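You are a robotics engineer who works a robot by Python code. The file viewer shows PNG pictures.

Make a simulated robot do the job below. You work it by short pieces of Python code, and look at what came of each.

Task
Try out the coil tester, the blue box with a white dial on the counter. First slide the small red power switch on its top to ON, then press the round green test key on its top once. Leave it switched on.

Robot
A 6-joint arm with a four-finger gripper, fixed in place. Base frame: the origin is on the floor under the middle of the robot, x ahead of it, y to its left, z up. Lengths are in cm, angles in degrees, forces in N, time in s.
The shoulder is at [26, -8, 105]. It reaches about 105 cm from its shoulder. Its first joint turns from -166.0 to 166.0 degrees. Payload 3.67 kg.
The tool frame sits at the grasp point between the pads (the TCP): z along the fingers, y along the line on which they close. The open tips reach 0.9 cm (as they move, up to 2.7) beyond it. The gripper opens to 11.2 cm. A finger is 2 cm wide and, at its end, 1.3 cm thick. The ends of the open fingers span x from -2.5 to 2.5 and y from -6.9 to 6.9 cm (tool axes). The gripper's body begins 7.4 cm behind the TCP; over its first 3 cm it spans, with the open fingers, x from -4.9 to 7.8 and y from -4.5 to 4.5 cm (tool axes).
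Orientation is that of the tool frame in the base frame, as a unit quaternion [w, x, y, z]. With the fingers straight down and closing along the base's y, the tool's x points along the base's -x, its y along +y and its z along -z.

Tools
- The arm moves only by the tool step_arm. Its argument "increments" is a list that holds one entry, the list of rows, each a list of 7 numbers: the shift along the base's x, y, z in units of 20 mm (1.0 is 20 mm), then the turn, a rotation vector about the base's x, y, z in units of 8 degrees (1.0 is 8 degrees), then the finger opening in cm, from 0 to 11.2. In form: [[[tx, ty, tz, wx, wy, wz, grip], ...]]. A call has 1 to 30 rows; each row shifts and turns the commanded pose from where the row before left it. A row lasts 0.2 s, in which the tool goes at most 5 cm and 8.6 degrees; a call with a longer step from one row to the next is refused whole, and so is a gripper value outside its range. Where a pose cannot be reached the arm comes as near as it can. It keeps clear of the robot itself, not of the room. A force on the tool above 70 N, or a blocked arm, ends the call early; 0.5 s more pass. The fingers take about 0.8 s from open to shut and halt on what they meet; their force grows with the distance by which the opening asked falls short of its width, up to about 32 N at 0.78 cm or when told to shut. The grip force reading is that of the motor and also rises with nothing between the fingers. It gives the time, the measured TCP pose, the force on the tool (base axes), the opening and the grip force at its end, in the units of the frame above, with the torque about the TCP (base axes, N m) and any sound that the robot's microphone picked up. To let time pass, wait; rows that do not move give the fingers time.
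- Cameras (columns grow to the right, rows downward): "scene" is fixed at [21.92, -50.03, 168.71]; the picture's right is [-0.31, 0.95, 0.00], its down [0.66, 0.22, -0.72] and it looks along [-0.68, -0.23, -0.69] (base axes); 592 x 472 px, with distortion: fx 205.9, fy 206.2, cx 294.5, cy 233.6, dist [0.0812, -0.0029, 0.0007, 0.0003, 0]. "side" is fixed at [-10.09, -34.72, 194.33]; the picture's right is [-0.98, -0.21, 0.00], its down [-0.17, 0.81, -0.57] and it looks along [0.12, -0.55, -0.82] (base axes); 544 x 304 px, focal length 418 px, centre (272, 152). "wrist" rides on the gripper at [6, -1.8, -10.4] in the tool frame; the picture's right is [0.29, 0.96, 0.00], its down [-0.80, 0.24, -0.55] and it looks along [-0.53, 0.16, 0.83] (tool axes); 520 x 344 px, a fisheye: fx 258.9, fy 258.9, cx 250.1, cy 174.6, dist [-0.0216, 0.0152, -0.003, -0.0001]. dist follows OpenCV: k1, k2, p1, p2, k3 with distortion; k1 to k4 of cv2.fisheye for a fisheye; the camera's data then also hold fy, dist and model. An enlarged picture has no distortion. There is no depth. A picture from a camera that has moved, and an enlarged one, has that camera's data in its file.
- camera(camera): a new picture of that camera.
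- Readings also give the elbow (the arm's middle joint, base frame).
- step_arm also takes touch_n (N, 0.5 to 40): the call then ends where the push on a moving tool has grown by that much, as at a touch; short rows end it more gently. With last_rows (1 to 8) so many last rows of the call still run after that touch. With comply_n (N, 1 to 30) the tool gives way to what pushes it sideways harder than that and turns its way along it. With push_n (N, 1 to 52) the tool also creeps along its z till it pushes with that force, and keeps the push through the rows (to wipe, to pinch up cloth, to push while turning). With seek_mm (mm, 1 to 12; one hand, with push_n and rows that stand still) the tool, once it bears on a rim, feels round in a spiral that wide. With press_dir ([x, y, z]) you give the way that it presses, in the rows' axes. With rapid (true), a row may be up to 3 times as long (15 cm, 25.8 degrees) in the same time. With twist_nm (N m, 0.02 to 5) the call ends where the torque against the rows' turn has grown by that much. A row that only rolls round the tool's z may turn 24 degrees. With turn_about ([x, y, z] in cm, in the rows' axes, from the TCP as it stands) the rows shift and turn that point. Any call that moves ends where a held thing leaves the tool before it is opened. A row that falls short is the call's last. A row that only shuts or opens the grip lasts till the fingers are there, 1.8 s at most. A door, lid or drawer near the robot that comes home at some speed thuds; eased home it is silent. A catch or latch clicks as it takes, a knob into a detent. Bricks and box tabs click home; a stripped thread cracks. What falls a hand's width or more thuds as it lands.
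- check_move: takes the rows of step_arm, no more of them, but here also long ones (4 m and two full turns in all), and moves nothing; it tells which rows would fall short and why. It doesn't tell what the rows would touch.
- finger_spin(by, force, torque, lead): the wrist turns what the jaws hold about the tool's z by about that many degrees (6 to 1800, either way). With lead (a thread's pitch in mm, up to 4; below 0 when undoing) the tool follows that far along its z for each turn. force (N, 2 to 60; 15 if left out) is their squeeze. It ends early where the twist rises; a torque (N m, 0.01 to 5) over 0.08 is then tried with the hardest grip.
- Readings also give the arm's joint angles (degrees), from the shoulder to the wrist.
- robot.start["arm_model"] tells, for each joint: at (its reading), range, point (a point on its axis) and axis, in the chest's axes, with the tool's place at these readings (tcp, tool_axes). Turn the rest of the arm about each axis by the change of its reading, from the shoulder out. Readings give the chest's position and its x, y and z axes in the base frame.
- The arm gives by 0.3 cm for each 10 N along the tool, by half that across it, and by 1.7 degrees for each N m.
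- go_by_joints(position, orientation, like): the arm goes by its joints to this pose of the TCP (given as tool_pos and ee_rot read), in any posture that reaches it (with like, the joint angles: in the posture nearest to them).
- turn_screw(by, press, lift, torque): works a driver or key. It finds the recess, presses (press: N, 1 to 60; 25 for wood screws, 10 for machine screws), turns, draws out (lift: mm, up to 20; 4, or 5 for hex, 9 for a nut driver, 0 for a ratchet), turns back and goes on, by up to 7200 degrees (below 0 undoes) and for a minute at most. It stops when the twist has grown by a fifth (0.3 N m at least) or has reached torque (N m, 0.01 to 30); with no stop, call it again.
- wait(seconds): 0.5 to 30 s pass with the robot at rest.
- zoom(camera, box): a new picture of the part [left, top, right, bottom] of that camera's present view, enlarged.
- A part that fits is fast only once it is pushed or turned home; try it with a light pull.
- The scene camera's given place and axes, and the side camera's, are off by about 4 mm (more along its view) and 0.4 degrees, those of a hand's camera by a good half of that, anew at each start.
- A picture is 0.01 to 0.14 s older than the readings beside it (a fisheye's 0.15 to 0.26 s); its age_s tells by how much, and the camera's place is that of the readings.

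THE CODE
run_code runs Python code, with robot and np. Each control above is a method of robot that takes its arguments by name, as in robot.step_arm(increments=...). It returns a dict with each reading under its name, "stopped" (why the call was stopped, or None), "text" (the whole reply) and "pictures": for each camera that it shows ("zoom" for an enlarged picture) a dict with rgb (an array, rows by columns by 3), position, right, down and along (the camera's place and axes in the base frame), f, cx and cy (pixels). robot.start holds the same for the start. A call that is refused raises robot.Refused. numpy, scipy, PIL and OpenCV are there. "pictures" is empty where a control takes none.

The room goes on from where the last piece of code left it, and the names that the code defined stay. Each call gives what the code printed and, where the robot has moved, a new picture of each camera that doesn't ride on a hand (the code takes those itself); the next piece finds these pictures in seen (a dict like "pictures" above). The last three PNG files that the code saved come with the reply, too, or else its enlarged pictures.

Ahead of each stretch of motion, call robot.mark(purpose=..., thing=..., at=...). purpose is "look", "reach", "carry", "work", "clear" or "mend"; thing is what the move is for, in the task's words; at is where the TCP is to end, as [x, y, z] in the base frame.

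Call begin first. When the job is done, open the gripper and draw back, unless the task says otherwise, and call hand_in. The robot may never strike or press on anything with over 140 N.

Request:
begin()

```text
The code runs in /workdir/runs/start0.
time: 0.0
tool_pos: [-20.48, -31.51, 131.04]
ee_rot: [0.0, 0.0, 1.0, 0.001]
wrist_force: [0.6, -0.8, 0.4]
moment: [0.02, -0.01, 0.0]
gripper_width: 11.17
finger_force: 0.0
joint angles: [145.7, 15.3, 0.0, 65.7, 0.0, 99.0, -145.7]
elbow: [13.59, -16.33, 144.85]
chest position: [26.2, -0.06, 104.92]
chest axes: [[1.0, -0.0004, -0.0006], [0.0004, 1.0, 0.001], [0.0006, -0.001, 1.0]]
at 0 s; pictures: scene, side
```

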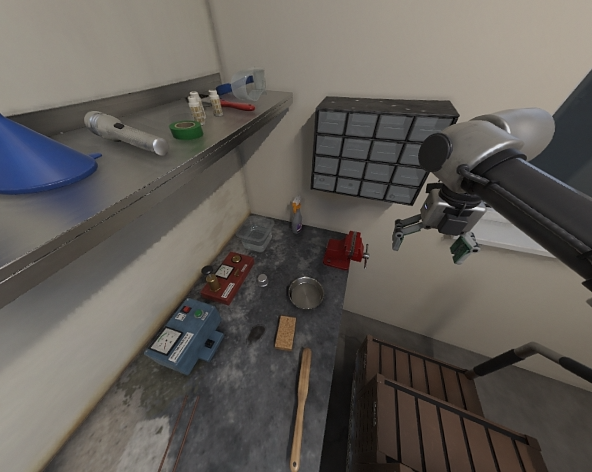

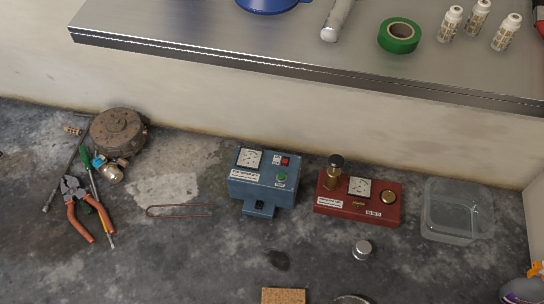

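```python
from PIL import Image
print(robot.start.keys())
print(robot.start['arm_model'])
a=robot.zoom(camera='side',box=[220,135,310,225])
b=robot.zoom(camera='scene',box=[138,285,238,385])
for r in (a,b):
    p=r['pictures']['zoom']; print({k:(v if k!='rgb' else v.shape) for k,v in p.items()})
w=robot.camera(camera='wrist')
print({k:(v if k!='rgb' else v.shape) for k,v in w['pictures']['wrist'].items()})
Image.fromarray(a['pictures']['zoom']['rgb']).save('a.png')
Image.fromarray(b['pictures']['zoom']['rgb']).save('b.png')
Image.fromarray(w['pictures']['wrist']['rgb']).save('w.png')
```

```text
dict_keys(['stopped', 'text', 'time', 'tool_pos', 'ee_rot', 'wrist_force', 'moment', 'gripper_width', 'finger_force', 'joint angles', 'elbow', 'chest position', 'chest axes', 'pictures', 'arm_model'])
{'at': [145.7, 15.3, 0.0, 65.67, 0.0, 99.02, -145.67], 'range': [[-164.0, 164.0], [-84.0, 118.0], [0.0, 0.0], [2.0, 147.0], [-164.0, 164.0], [-115.0, 115.0], [-172.0, 172.0]], 'point': [[-0.05, -7.91, -14.9], [-0.06, -7.89, 0.1], [-2.84, -9.77, 12.37], [-12.52, -16.33, 39.94], [-21.82, -22.67, 45.78], [-46.57, -31.2, 49.79], [-46.56, -31.21, 42.79]], 'axis': [[0.0006, -0.001, -1.0], [0.5636, -0.8261, 0.0012], [0.0, 0.0, 0.0], [0.5636, -0.8261, 0.0012], [-0.8159, -0.5564, 0.157], [0.5635, -0.8261, 0.0011], [0.0005, -0.001, -1.0]], 'slides': [False, False, False, False, False, False, False], 'tcp': [-46.56, -31.22, 26.14], 'tool_axes': [[-1.0, 0.0005, -0.0005], [0.0005, 1.0, -0.001], [0.0005, -0.001, -1.0]]}
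{'position': array([-10.09, -34.72, 194.33]), 'right': array([-0.9783, -0.2072,  0.    ]), 'down': array([-0.1707,  0.806 , -0.5667]), 'along': array([ 0.1174, -0.5544, -0.8239]), 'f': 1410.6, 'cx': 295.6, 'cy': 57.4, 'age_s': 0.073, 'rgb': (304, 544, 3)}
{'position': array([ 21.92, -50.03, 168.71]), 'right': array([-0.3125,  0.9499,  0.    ]), 'down': array([ 0.6586,  0.2167, -0.7206]), 'along': array([-0.6845, -0.2252, -0.6934]), 'f': 1025.9, 'cx': 803.2, 'cy': -243.9, 'age_s': 0.122, 'rgb': (476, 592, 3)}
{'position': array([-26.35, -33.42, 141.22]), 'right': array([-0.2884,  0.9575,  0.0014]), 'down': array([0.797 , 0.2392, 0.5546]), 'along': array([ 0.5307,  0.1611, -0.8321]), 'f': 258.9, 'cx': 250.1, 'cy': 174.6, 'fy': 258.9, 'dist': array([-0.0216,  0.0152, -0.003 , -0.0001]), 'model': 'fisheye', 'age_s': 0.206, 'rgb': (344, 520, 3)}
at 0 s; pictures: a.png, b.png, w.png
```

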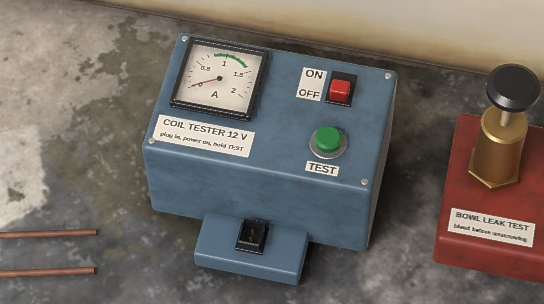

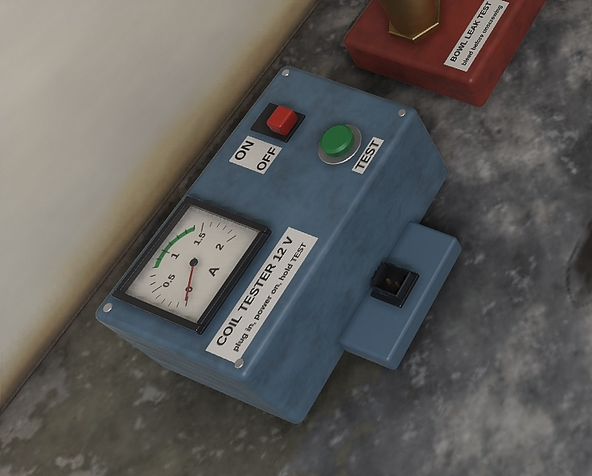

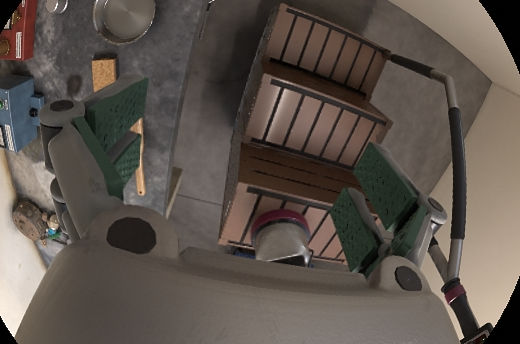

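```python
def up(p,name,s=2):
    im=Image.fromarray(p['rgb']); im.resize((im.width*s,im.height*s),Image.LANCZOS).save(name)
A=a['pictures']['zoom'];B=b['pictures']['zoom']
def ray(p,u,v):
    d=p['along']+p['right']*(u-p['cx'])/p['f']+p['down']*(v-p['cy'])/p.get('fy',p['f'])
    return np.array(p['position'],float),d/np.linalg.norm(d)
def tri(rs):
    M=np.zeros((3,3));q=np.zeros(3)
    for o,d in rs:
        P=np.eye(3)-np.outer(d,d);M+=P;q+=P@o
    x=np.linalg.solve(M,q)
    return x,[np.linalg.norm((np.eye(3)-np.outer(d,d))@(x-o)) for o,d in rs]
pts={'screwBL':((185,38),(107,307)),'screwBR':((388,75.5),(285.5,72.5)),'screwFR':((364.5,182),(402,113)),'screwFL':((152,141),(239,363)),'green':((328,137),(337,138)),'red':((339.5,86),(281,117))}
for k,(pa,pb) in pts.items():
    print(k,tri([ray(A,*pa),ray(B,*pb)]))
A2=robot.zoom(camera='side',box=[256,143,312,194])['pictures']['zoom']
B2=robot.zoom(camera='scene',box=[168,293,218,333])['pictures']['zoom']
for p in (A2,B2): print({k:(v if k!='rgb' else v.shape) for k,v in p.items()})
up(A2,'a.png');up(B2,'b.png')
```

```text
screwBL (array([  13.81451306, -101.51577613,   94.98163391]), [np.float64(0.05454528865407887), np.float64(0.05454528865404936)])
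screwBR (array([  -4.00336581, -101.10505266,   95.37791377]), [np.float64(0.0013152581821660619), np.float64(0.0013152581821644172)])
screwFR (array([ -3.92249548, -90.48345444,  95.49434557]), [np.float64(0.023207468032912695), np.float64(0.023207468032887844)])
screwFL (array([ 13.83189702, -90.80038416,  95.15098954]), [np.float64(0.06816272878435051), np.float64(0.06816272878438732)])
green (array([ -0.36077146, -93.25984689,  96.67648698]), [np.float64(0.05942451148162002), np.float64(0.05942451148164018)])
red (array([ -0.36299215, -98.09604731,  96.92208179]), [np.float64(0.09587634163674862), np.float64(0.09587634163673808)])
{'position': array([-10.09, -34.72, 194.33]), 'right': array([-0.9783, -0.2072,  0.    ]), 'down': array([-0.1707,  0.806 , -0.5667]), 'along': array([ 0.1174, -0.5544, -0.8239]), 'f': 2489.3, 'cx': 200.5, 'cy': 53.6, 'age_s': 0.073, 'rgb': (304, 544, 3)}
{'position': array([ 21.92, -50.03, 168.71]), 'right': array([-0.3125,  0.9499,  0.    ]), 'down': array([ 0.6586,  0.2167, -0.7206]), 'along': array([-0.6845, -0.2252, -0.6934]), 'f': 2501.5, 'cx': 1490.4, 'cy': -695.9, 'age_s': 0.122, 'rgb': (476, 592, 3)}
at 0 s; pictures: a.png, b.png
```

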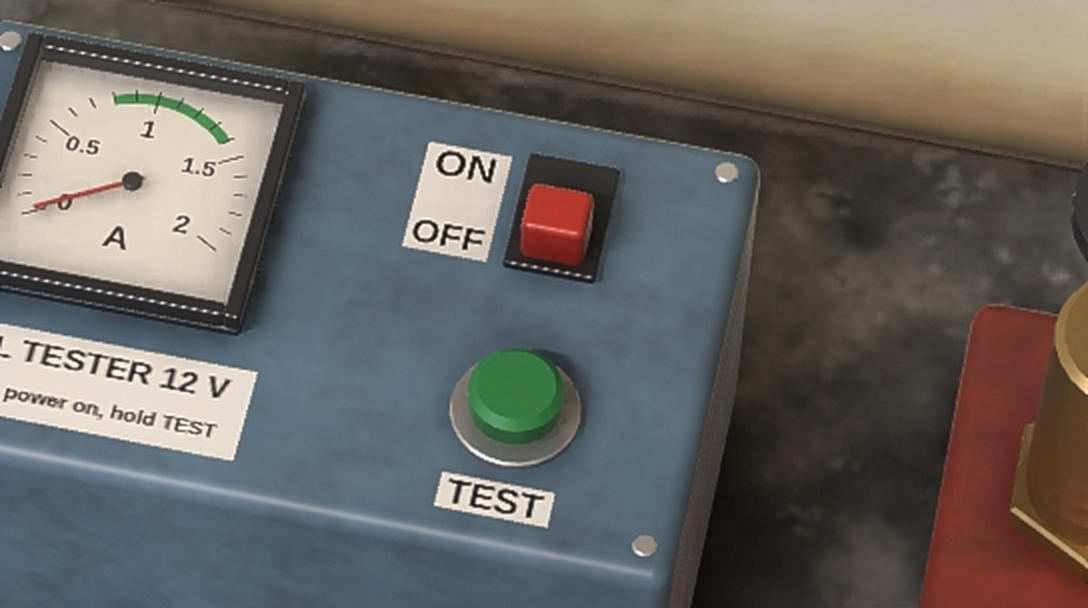

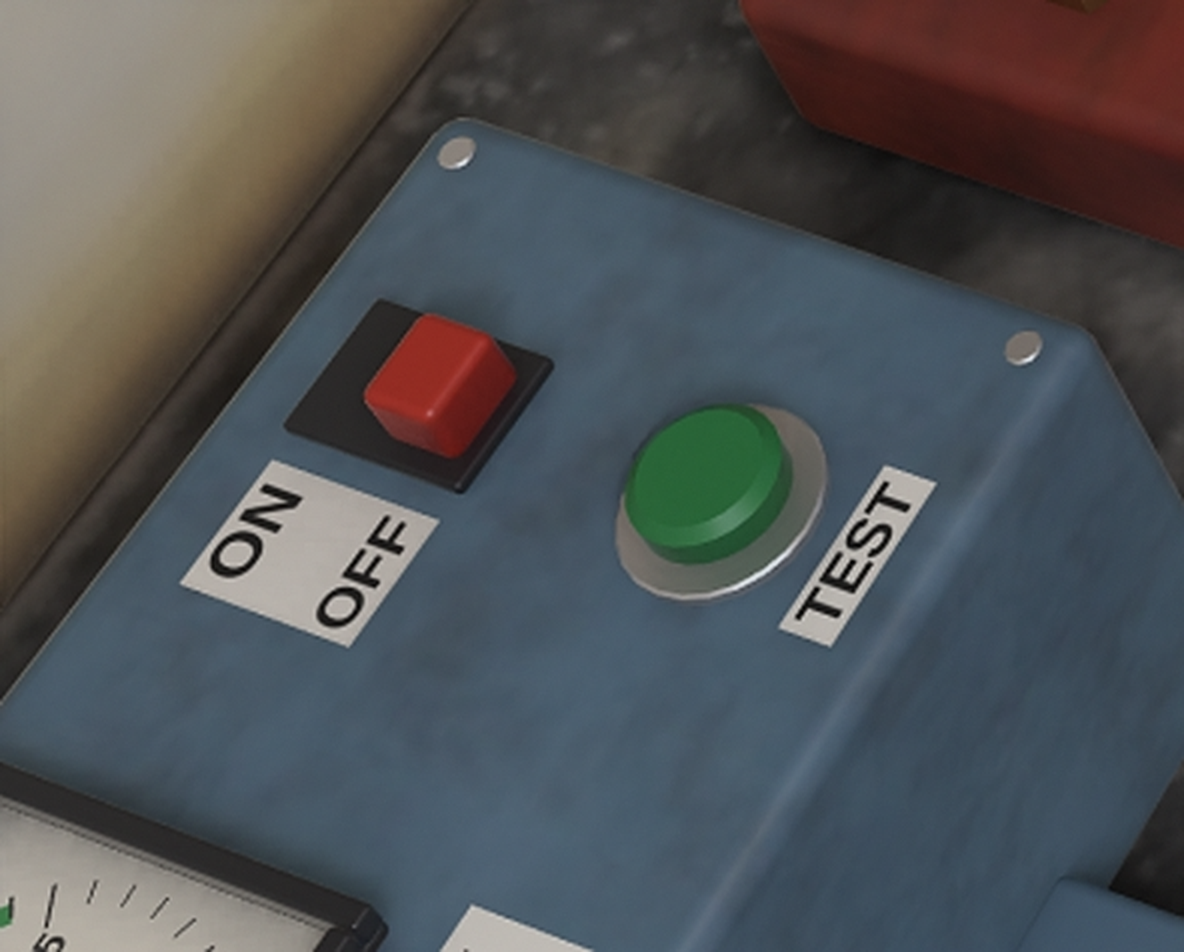

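```python
G=robot.zoom(camera='scene',box=[380,170,500,275])['pictures']['zoom']; up(G,'a.png')
S0=robot.zoom(camera='scene',box=[0,40,320,300])['pictures']['zoom']; up(S0,'b.png')
S1=robot.camera(camera='side')['pictures']['side']; up(S1,'c.png')
print({k:(v if k!='rgb' else v.shape) for k,v in S0.items()})
```

```text
{'position': array([ 21.92, -50.03, 168.71]), 'right': array([-0.3125,  0.9499,  0.    ]), 'down': array([ 0.6586,  0.2167, -0.7206]), 'along': array([-0.6845, -0.2252, -0.6934]), 'f': 395.7, 'cx': 522.7, 'cy': 350.0, 'age_s': 0.122, 'rgb': (476, 592, 3)}
at 0 s; pictures: a.png, b.png, c.png
```

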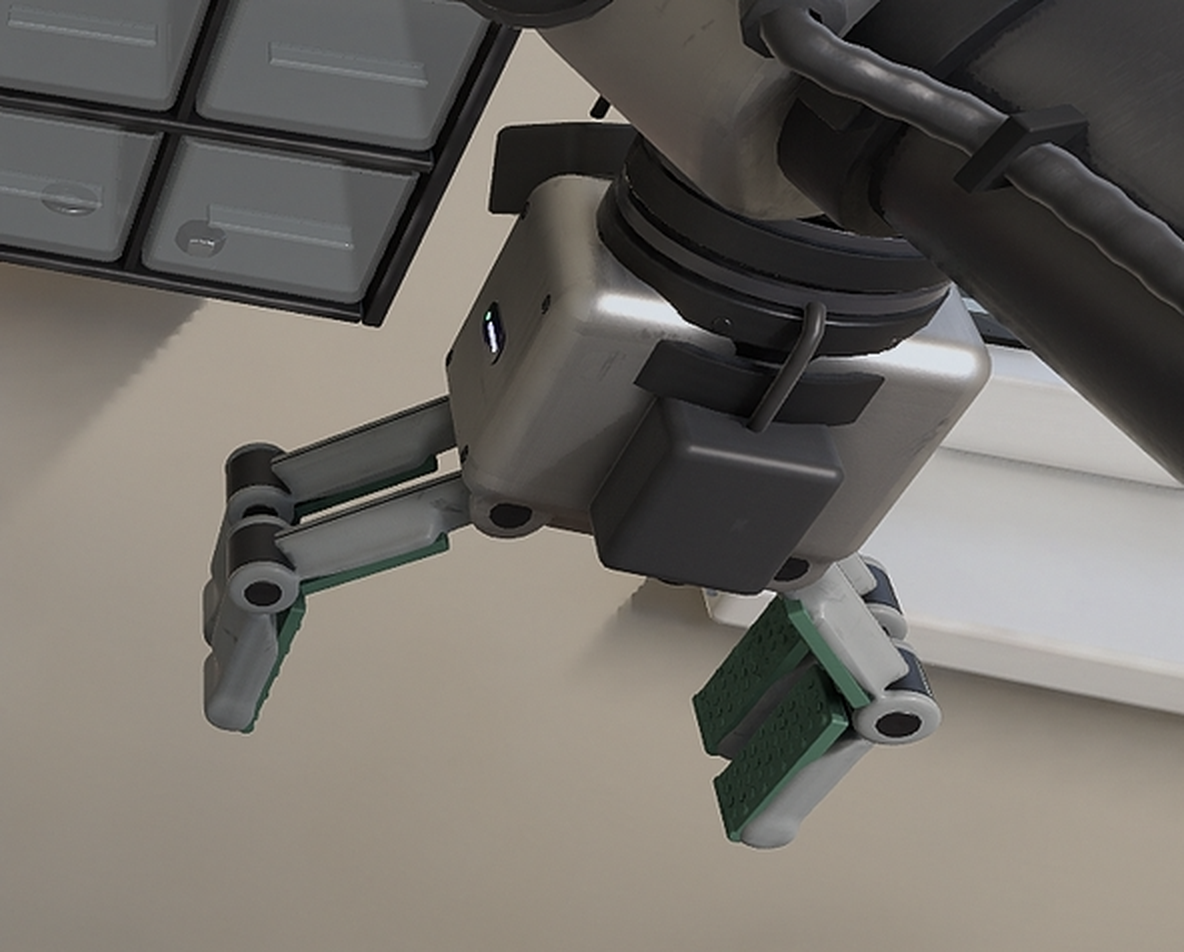

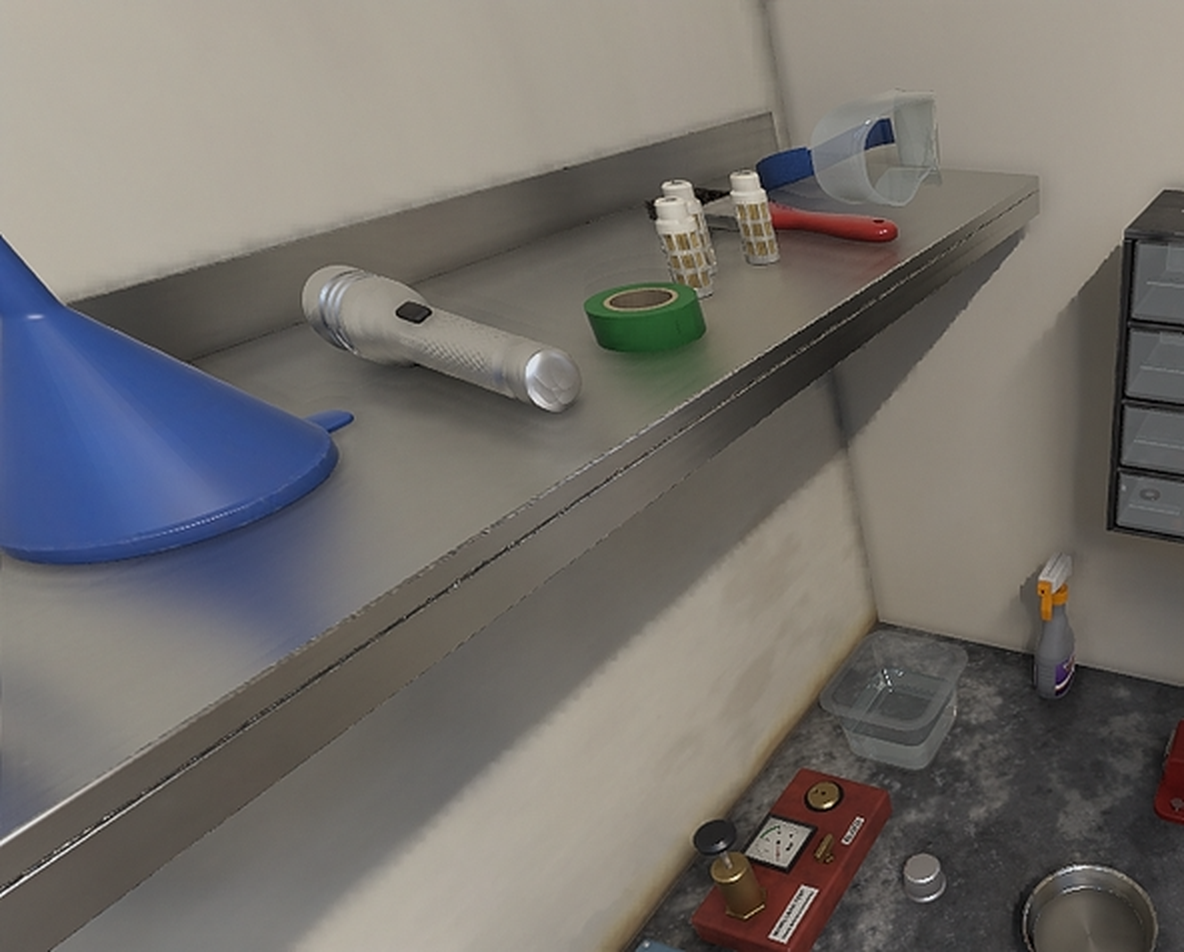

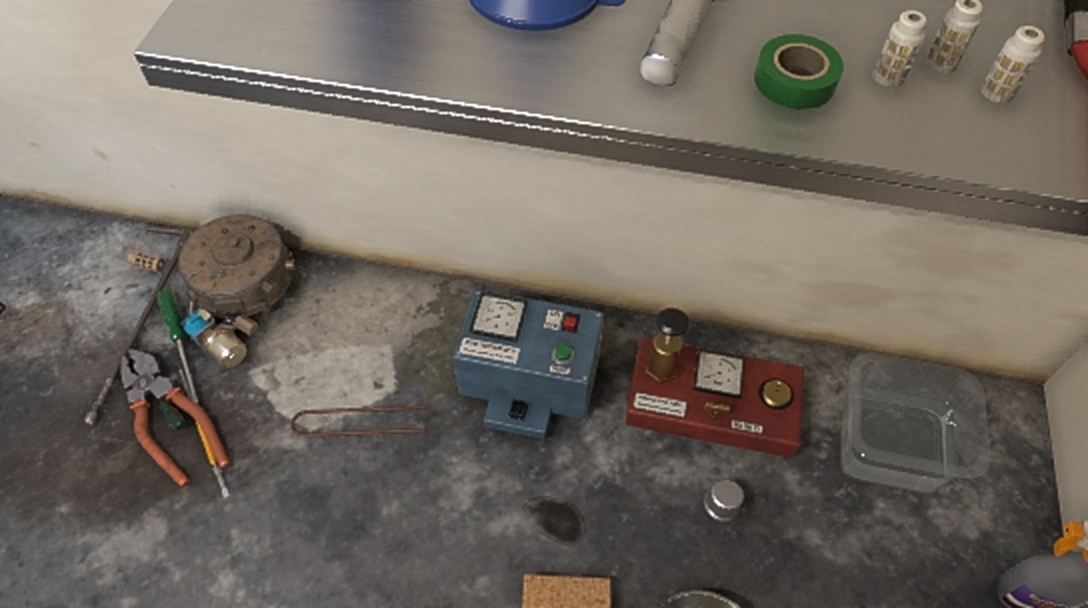

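```python
from scipy.spatial.transform import Rotation as Rot
from scipy.optimize import least_squares
np.set_printoptions(precision=2,suppress=True)
print('torch end',tri([ray(S0,553/2,380/2),ray(S1,658/2,68/2)]))
print('tape',tri([ray(S0,640/2,298/2),ray(S1,801/2,60/2)]))
print('pump',tri([ray(S0,715/2,836/2),ray(S1,673/2,321/2)]))
print('box foot',tri([ray(A,299,285),ray(B,394,370)]))
m=robot.start['arm_model'];CP=np.array(robot.start['chest position']);CA=np.array(robot.start['chest axes']).T
def fk(q):
    Rm=np.eye(3);t=np.zeros(3);P=[]
    for i in range(7):
        ax=np.array(m['axis'][i]);p=np.array(m['point'][i])
        P.append(CP+CA@(Rm@p+t))
        if np.linalg.norm(ax)<.5: continue
        r=Rot.from_rotvec(ax/np.linalg.norm(ax)*np.radians(q[i]-m['at'][i])).as_matrix()
        t=Rm@(p-r@p)+t;Rm=Rm@r
    return CP+CA@(Rm@np.array(m['tcp'])+t),CA@Rm@np.array(m['tool_axes']).T,P
def ik(p,Rm,q0):
    def f(q):
        a,b,_=fk(q);return np.r_[a-p,Rot.from_matrix(b@Rm.T).as_rotvec()*30,q[2]]
    s=least_squares(f,q0);return s.x,np.linalg.norm(s.fun)
q0=np.array(m['at']);print(fk(q0)[:2])
R0=np.diag([-1.,1,-1])
def ori(tilt,roll,yaw=0):
    return (Rot.from_euler('z',yaw,degrees=True)*Rot.from_euler('x',-tilt,degrees=True)*Rot.from_euler('z',roll,degrees=True)).as_matrix()@R0
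p0=np.array(robot.start['tool_pos'])
for roll in (0,90,-90):
  for tilt in (30,35,40,45,50):
    Rm=ori(tilt,roll); tip=np.array([-0.4,-99.5,95.7])
    low=np.array([0,-np.cos(np.radians(tilt)),np.sin(np.radians(tilt))])*(2.3 if roll else 1.0)
    p=tip+low-Rm[:,2]*2.5
    q=q0.copy()
    for s in np.linspace(0,1,11)[1:]:
        q,e=ik(p0+(p-p0)*s,ori(tilt*s,roll*s),q)
    print(roll,tilt,p,Rm[:,2],q,round(e,2))
```

```text
torch end (array([ -8.03, -85.71, 152.72]), [np.float64(0.12147568390824857), np.float64(0.12147568390831827)])
tape (array([-18.41, -88.41, 153.2 ]), [np.float64(0.23007455962457998), np.float64(0.23007455962456325)])
pump (array([-14.21, -97.92, 101.73]), [np.float64(0.0161467528625659), np.float64(0.01614675286254678)])
box foot (array([   3.98, -101.74,   48.12]), [np.float64(0.7788180403854328), np.float64(0.7788180403854246)])
(array([-20.36, -31.29, 131.06]), array([[-1.,  0., -0.],
       [ 0.,  1., -0.],
       [ 0., -0., -1.]]))
0 30 [ -0.4  -99.12  98.37] [ 0.   -0.5  -0.87] [ 103.42   75.58    0.     10.17    6.87   61.35 -104.58] 3.37
0 35 [ -0.4  -98.89  98.32] [ 0.   -0.57 -0.82] [ 103.93   76.03   -0.      9.78    8.89   58.36 -105.93] 1.78
0 40 [ -0.4  -98.66  98.26] [ 0.   -0.64 -0.77] [ 104.46   76.58   -0.      9.33   11.22   55.28 -107.6 ] 0.22
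0 45 [ -0.4  -98.44  98.17] [ 0.   -0.71 -0.71] [ 104.93   66.95   -0.     30.75   16.67   39.49 -113.7 ] 0.0
0 50 [ -0.4  -98.23  98.07] [ 0.   -0.77 -0.64] [ 105.46   63.36   -0.     39.47   23.84   30.39 -120.96] 0.0
90 30 [  -0.4  -100.24   99.02] [ 0.   -0.5  -0.87] [ 103.15   75.37    0.     10.22    6.57   60.46 -194.19] 4.3
90 35 [ -0.4  -99.95  99.07] [-0.   -0.57 -0.82] [ 103.65   75.75   -0.      9.84    8.55   57.57 -195.49] 2.67
90 40 [ -0.4  -99.65  99.09] [ 0.   -0.64 -0.77] [ 104.18   76.22    0.      9.4    10.83   54.59 -197.11] 1.08
90 45 [ -0.4  -99.36  99.09] [ 0.   -0.71 -0.71] [ 104.72   70.51    0.     22.22   14.96   44.21 -201.37] 0.0
90 50 [ -0.4  -99.06  99.07] [-0.   -0.77 -0.64] [ 105.23   64.96    0.     34.98   21.73   32.97 -208.42] 0.0
-90 30 [  -0.4  -100.24   99.02] [ 0.   -0.5  -0.87] [103.15  75.37  -0.    10.22   6.57  60.45 -14.2 ] 4.31
-90 35 [ -0.4  -99.95  99.07] [ 0.   -0.57 -0.82] [103.65  75.74   0.     9.84   8.55  57.55 -15.5 ] 2.69
-90 40 [ -0.4  -99.65  99.09] [-0.   -0.64 -0.77] [104.18  76.22  -0.     9.4   10.83  54.58 -17.12] 1.09
-90 45 [ -0.4  -99.36  99.09] [ 0.   -0.71 -0.71] [104.72  70.6    0.    22.02  14.93  44.32 -21.34] 0.0
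-90 50 [ -0.4  -99.06  99.07] [ 0.   -0.77 -0.64] [105.23  65.     0.    34.89  21.71  33.02 -28.4 ] 0.0
at 0 s; pictures: none, as the robot has not moved
```

```python
pp={'plateBL':((530,154),(286,426)),'plateBR':((621,168),(380,299)),'plateFR':((597,277),(551,360)),'plateFL':((504,262),(459,486)),
'knobTFL':((523,227),(430,417)),'knobTFR':((584,235),(492,334)),'knobTBL':((531,184),(365,397)),'knobTBR':((591,191),(428,313)),'knobBFL':((522,257),(455,458)),
'greenC':((516,385),(704,468)),'ringC':((515,410),(721,500)),'scrBR':((726,172),(457,153)),'scrFR':((644,546),(1023,347)),
'labBL':((429,142),(180,583)),'labBR':((512,156),(273,460)),'labFR':((487,261),(439,520)),'labFL':((402,246),(348,647)),
'tstBL':((442,472),(779,628)),'tstBR':((554,492),(884,465)),'tstFR':((547,527),(936,483)),'tstFL':((434,506),(830,646))}
X={}
for k,(pa,pb) in pp.items():
    X[k],e=tri([ray(A2,pa[0]/2,pa[1]/2),ray(B2,pb[0]/2,pb[1]/2)]);print(k,X[k],round(e[0],2))
def quatR(q): return Rot.from_quat([q[1],q[2],q[3],q[0]])
RT=ori(50,-90)
def rows_to(pa,Ra,pb,Rb,n,g):
    u=np.linspace(0,1,n+1);s=3*u**2-2*u**3
    rv=Rot.from_matrix(Rb@Ra.T).as_rotvec(degrees=True)
    gs=g if hasattr(g,'__len__') else [g]*n
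    return [[*map(float,(np.array(pb)-pa)*d/2),*map(float,rv*d/8),float(gg)] for d,gg in zip(np.diff(s),gs)]
P1=np.array([-0.4,-93.5,104.5])
Rs=quatR(robot.start['ee_rot']).as_matrix()
rows=rows_to(p0,Rs,P1,RT,24,0.0)
print(robot.check_move(increments=[rows])['text'])
q=q0.copy();p=p0.copy();Rm=Rs.copy()
for i,r in enumerate(rows):
    p=p+np.array(r[:3])*2;Rm=Rot.from_rotvec(np.array(r[3:6])*8,degrees=True).as_matrix()@Rm
    q,e=ik(p,Rm,q)
    if i%3==2: print(p,q,'elbow',fk(q)[2][3],'wrist',fk(q)[2][5])
```

```text
plateBL [   0.69 -100.52   95.48] 0.03
plateBR [  -1.51 -100.59   95.42] 0.04
plateFR [ -1.52 -97.45  95.37] 0.05
plateFL [  0.69 -97.31  95.57] 0.03
knobTFL [  0.3  -97.56  96.87] 0.0
knobTFR [ -1.13 -97.64  96.8 ] 0.04
knobTBL [  0.35 -98.73  96.89] 0.04
knobTBR [ -1.08 -98.76  96.92] 0.08
knobBFL [  0.31 -97.66  95.48] 0.02
greenC [ -0.36 -93.31  96.73] 0.07
ringC [ -0.36 -93.37  95.6 ] 0.02
scrBR [  -3.98 -101.07   95.38] 0.0
scrFR [ -3.92 -90.48  95.56] 0.02
labBL [   3.16 -100.52   95.22] 0.03
labBR [   1.13 -100.53   95.22] 0.04
labFR [  1.12 -97.48  95.22] 0.03
labFL [  3.18 -97.48  95.22] 0.03
tstBL [  0.98 -91.48  95.4 ] 0.05
tstBR [ -1.64 -91.45  95.48] 0.04
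tstFR [ -1.66 -90.55  95.44] 0.04
tstFL [  0.98 -90.58  95.4 ] 0.04
every row is in reach
[-19.62 -34.17 129.9 ] [ 143.67   16.44   -0.     65.46    2.3    98.44 -139.76] elbow [ 13.37 -17.33 144.54] wrist [-20.29 -33.51 153.53]
[-17.34 -41.2  126.89] [ 139.1    18.63    0.     66.17    8.57   94.85 -125.26] elbow [ 13.02 -19.29 143.91] wrist [-19.55 -38.47 150.28]
[-14.13 -51.12 122.64] [ 133.14   22.08    0.     67.3    16.69   86.2  -106.93] elbow [ 12.69 -22.28 142.8 ] wrist [-17.83 -45.17 145.23]
[-10.44 -62.5  117.77] [126.45  26.88   0.    68.17  24.37  72.38 -88.69] elbow [ 12.61 -26.24 141.02] wrist [-14.76 -52.71 138.86]
[ -6.75 -73.89 112.9 ] [119.5   33.32  -0.    67.05  30.04  56.23 -72.  ] elbow [ 13.01 -31.13 138.24] wrist [-10.46 -60.46 132.01]
[ -3.54 -83.81 108.65] [113.12  41.02  -0.    62.66  32.04  41.82 -56.25] elbow [ 14.01 -36.32 134.37] wrist [ -5.76 -67.69 125.81]
[ -1.26 -90.84 105.64] [108.41  48.14   0.    56.55  29.41  32.36 -41.67] elbow [ 15.3  -40.44 130.32] wrist [ -1.95 -73.2  121.38]
[ -0.4 -93.5 104.5] [106.59  51.34   0.    53.36  26.7   29.17 -34.56] elbow [ 15.95 -42.07 128.37] wrist [ -0.41 -75.39 119.71]
at 0 s; pictures: scene, side
```

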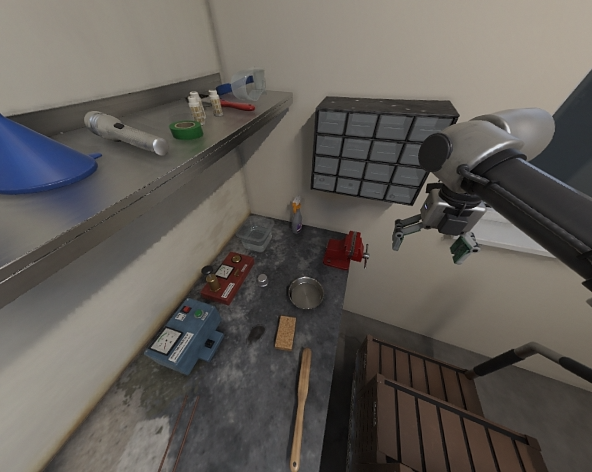

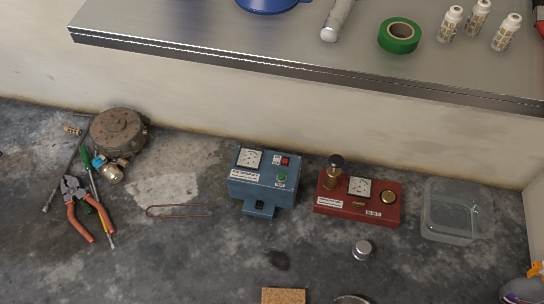

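```python
robot.mark(purpose='reach',thing='small red power switch',at=P1.tolist())
gs=list(np.clip(np.linspace(11.2,-11.2,25)[1:],0,11.2)); gs=[g if g>1.3 else 0 for g in gs]
r=robot.step_arm(increments=[rows_to(p0,Rs,P1,RT,24,gs)]);print(r['text'])
cmd=P1.copy()
W1=robot.camera(camera='wrist')['pictures']['wrist'];up(W1,'w.png')
print({k:(v if k!='rgb' else v.shape) for k,v in W1.items()})
A3=robot.zoom(camera='side',box=[235,125,335,205])['pictures']['zoom'];up(A3,'a.png')
B3=robot.zoom(camera='scene',box=[155,265,245,345])['pictures']['zoom'];up(B3,'b.png')
```

```text
time: 6.0
tool_pos: [-0.55, -93.33, 104.59]
ee_rot: [0.296, 0.641, 0.642, -0.3]
wrist_force: [-0.5, -0.6, 0.4]
moment: [0.01, -0.02, 0.01]
gripper_width: 0.0
finger_force: 25.7
joint angles: [106.6, 50.4, 0.0, 54.7, 26.7, 28.7, -34.8]
elbow: [16.08, -41.8, 128.84]
joints allow a turn about the tool's z of: [200.0, -130.0]
chest position: [25.95, -0.26, 104.97]
chest axes: [[1.0, 0.0, -0.0007], [0.0, 1.0, 0.0024], [0.0007, -0.0024, 1.0]]
{'position': array([ -2.16, -81.56, 106.62]), 'right': array([ 0.96,  0.18, -0.23]), 'down': array([ 0.25, -0.09,  0.97]), 'along': array([ 0.16, -0.98, -0.13]), 'f': 258.9, 'cx': 250.1, 'cy': 174.6, 'fy': 258.9, 'dist': array([-0.02,  0.02, -0.  , -0.  ]), 'model': 'fisheye', 'age_s': 0.192, 'rgb': (344, 520, 3)}
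at 6 s; pictures: scene, side, w.png, a.png, b.png
```

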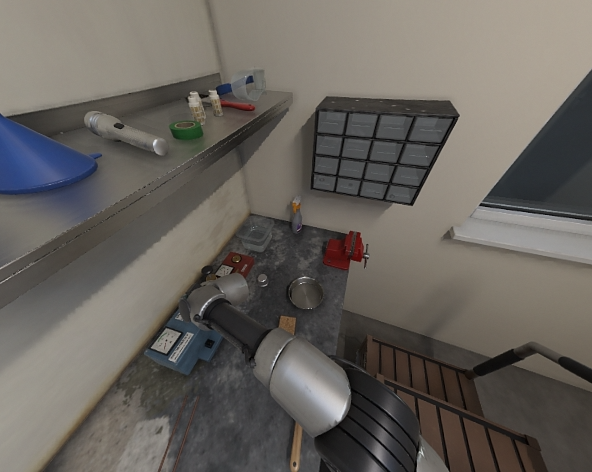

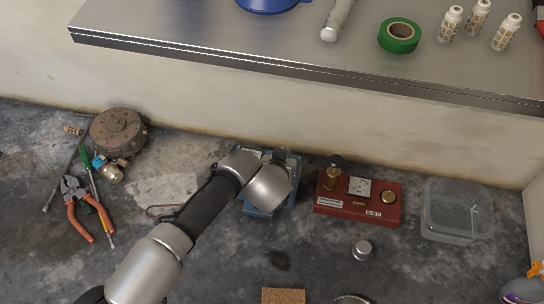

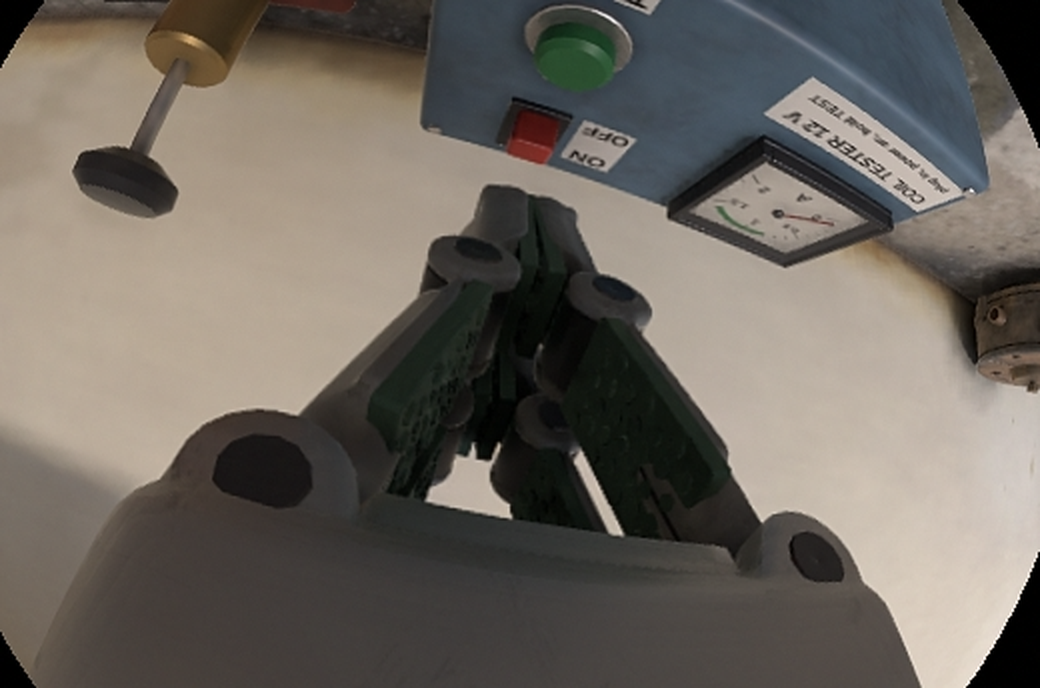

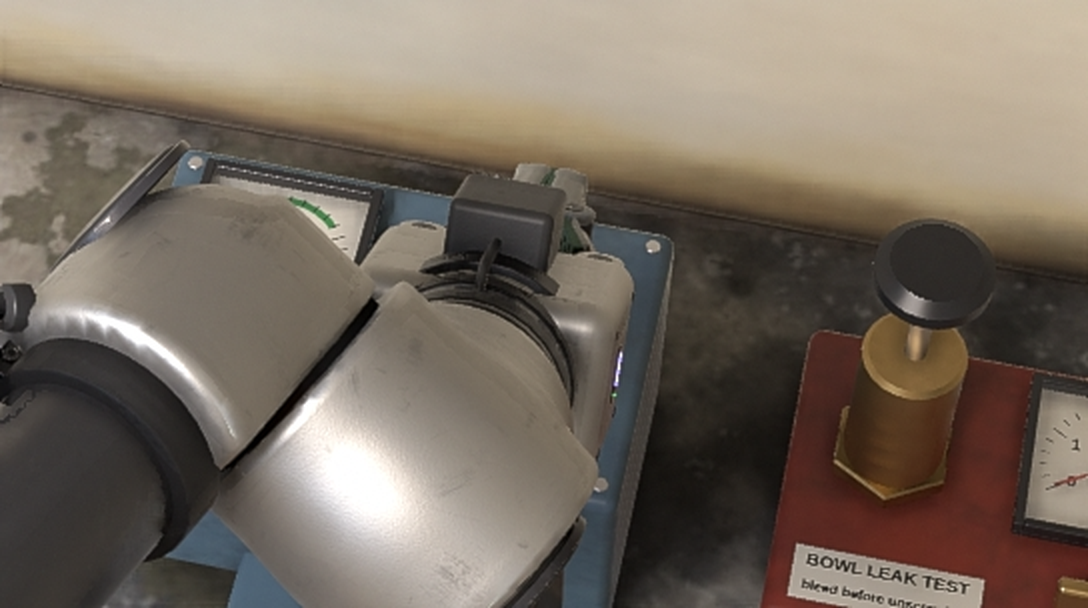

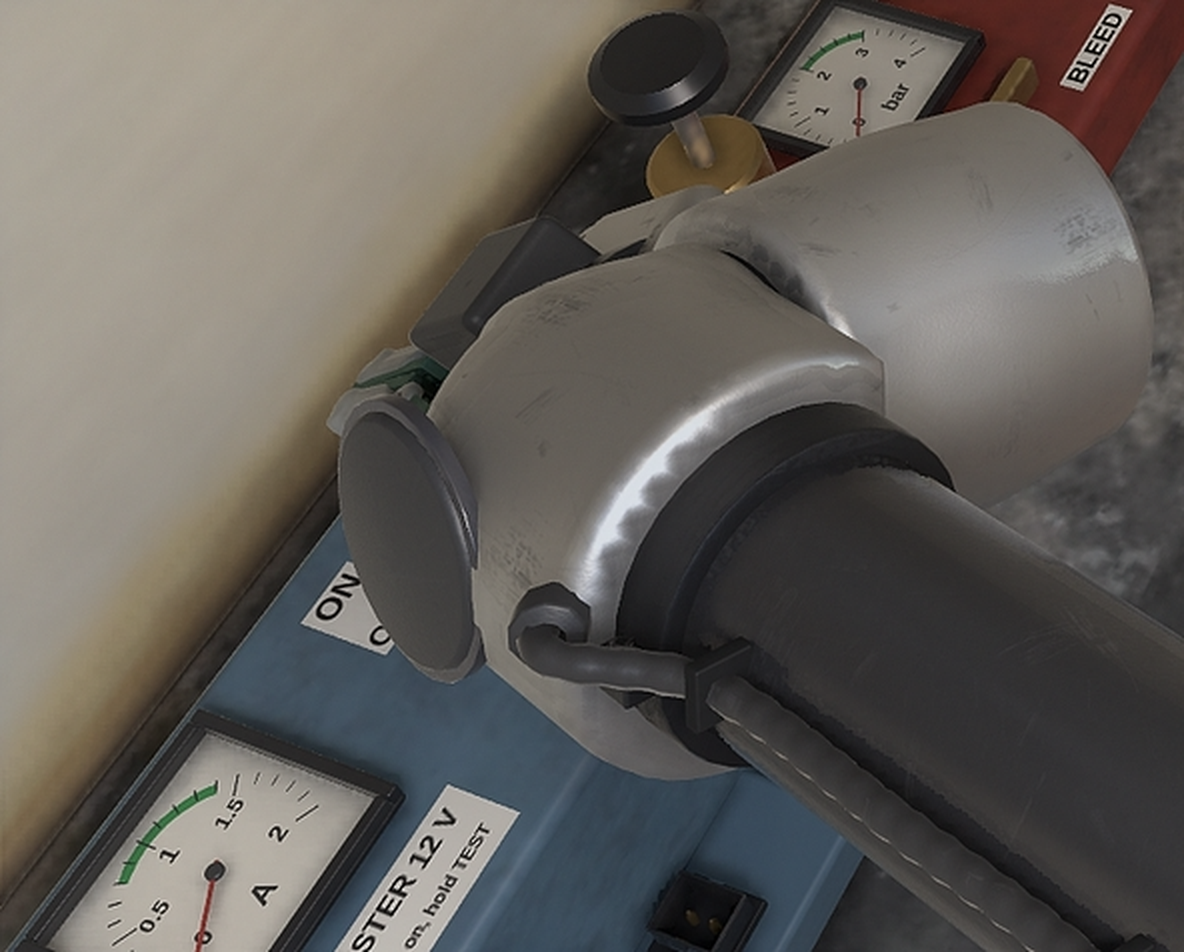

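```python
W2=robot.zoom(camera='wrist',box=[190,0,370,135])['pictures']['zoom'];up(W2,'a.png',3)
W3=robot.zoom(camera='wrist',box=[320,20,505,140])['pictures']['zoom'];up(W3,'b.png',2)
np.set_printoptions(precision=3,suppress=True)
for p in (W2,W3): print({k:(v if k!='rgb' else v.shape) for k,v in p.items()})
def proj(p,x):
    d=np.array(x)-p['position'];z=d@p['along'];return np.array([p['cx']+p['f']*(d@p['right'])/z,p['cy']+p['f']*(d@p['down'])/z])
for k in X: print(k,proj(W2,X[k])*3)
```

```text
{'position': array([ -2.16, -81.56, 106.62]), 'right': array([ 0.956,  0.185, -0.226]), 'down': array([ 0.245, -0.089,  0.965]), 'along': array([ 0.158, -0.979, -0.13 ]), 'f': 579.2, 'cx': 164.8, 'cy': 563.2, 'age_s': 0.192, 'rgb': (520, 520, 3)}
{'position': array([ -2.16, -81.56, 106.62]), 'right': array([ 0.956,  0.185, -0.226]), 'down': array([ 0.245, -0.089,  0.965]), 'along': array([ 0.158, -0.979, -0.13 ]), 'f': 259.1, 'cx': -36.0, 'cy': 555.6, 'age_s': 0.192, 'rgb': (520, 520, 3)}
plateBL [642.601 978.587]
plateBR [463.294 918.473]
plateFR [517.084 746.726]
plateFL [726.586 829.903]
knobTFL [655.357 949.425]
knobTFR [518.362 901.127]
knobTBL [ 628.571 1008.082]
knobTBR [499.587 970.043]
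knobBFL [683.253 829.066]
greenC [731.685 617.907]
ringC [760.454 493.627]
scrBR [254.175 870.007]
scrFR [ 349.405 -122.583]
labBL [ 840.781 1023.327]
labBR [681.929 970.745]
labFR [769.162 821.609]
labFL [954.925 886.255]
tstBL [1046.399  322.994]
tstBR [677.874 180.277]
tstFR [720.792  30.619]
tstFL [1118.065  198.262]
at 6 s; pictures: a.png, b.png
```

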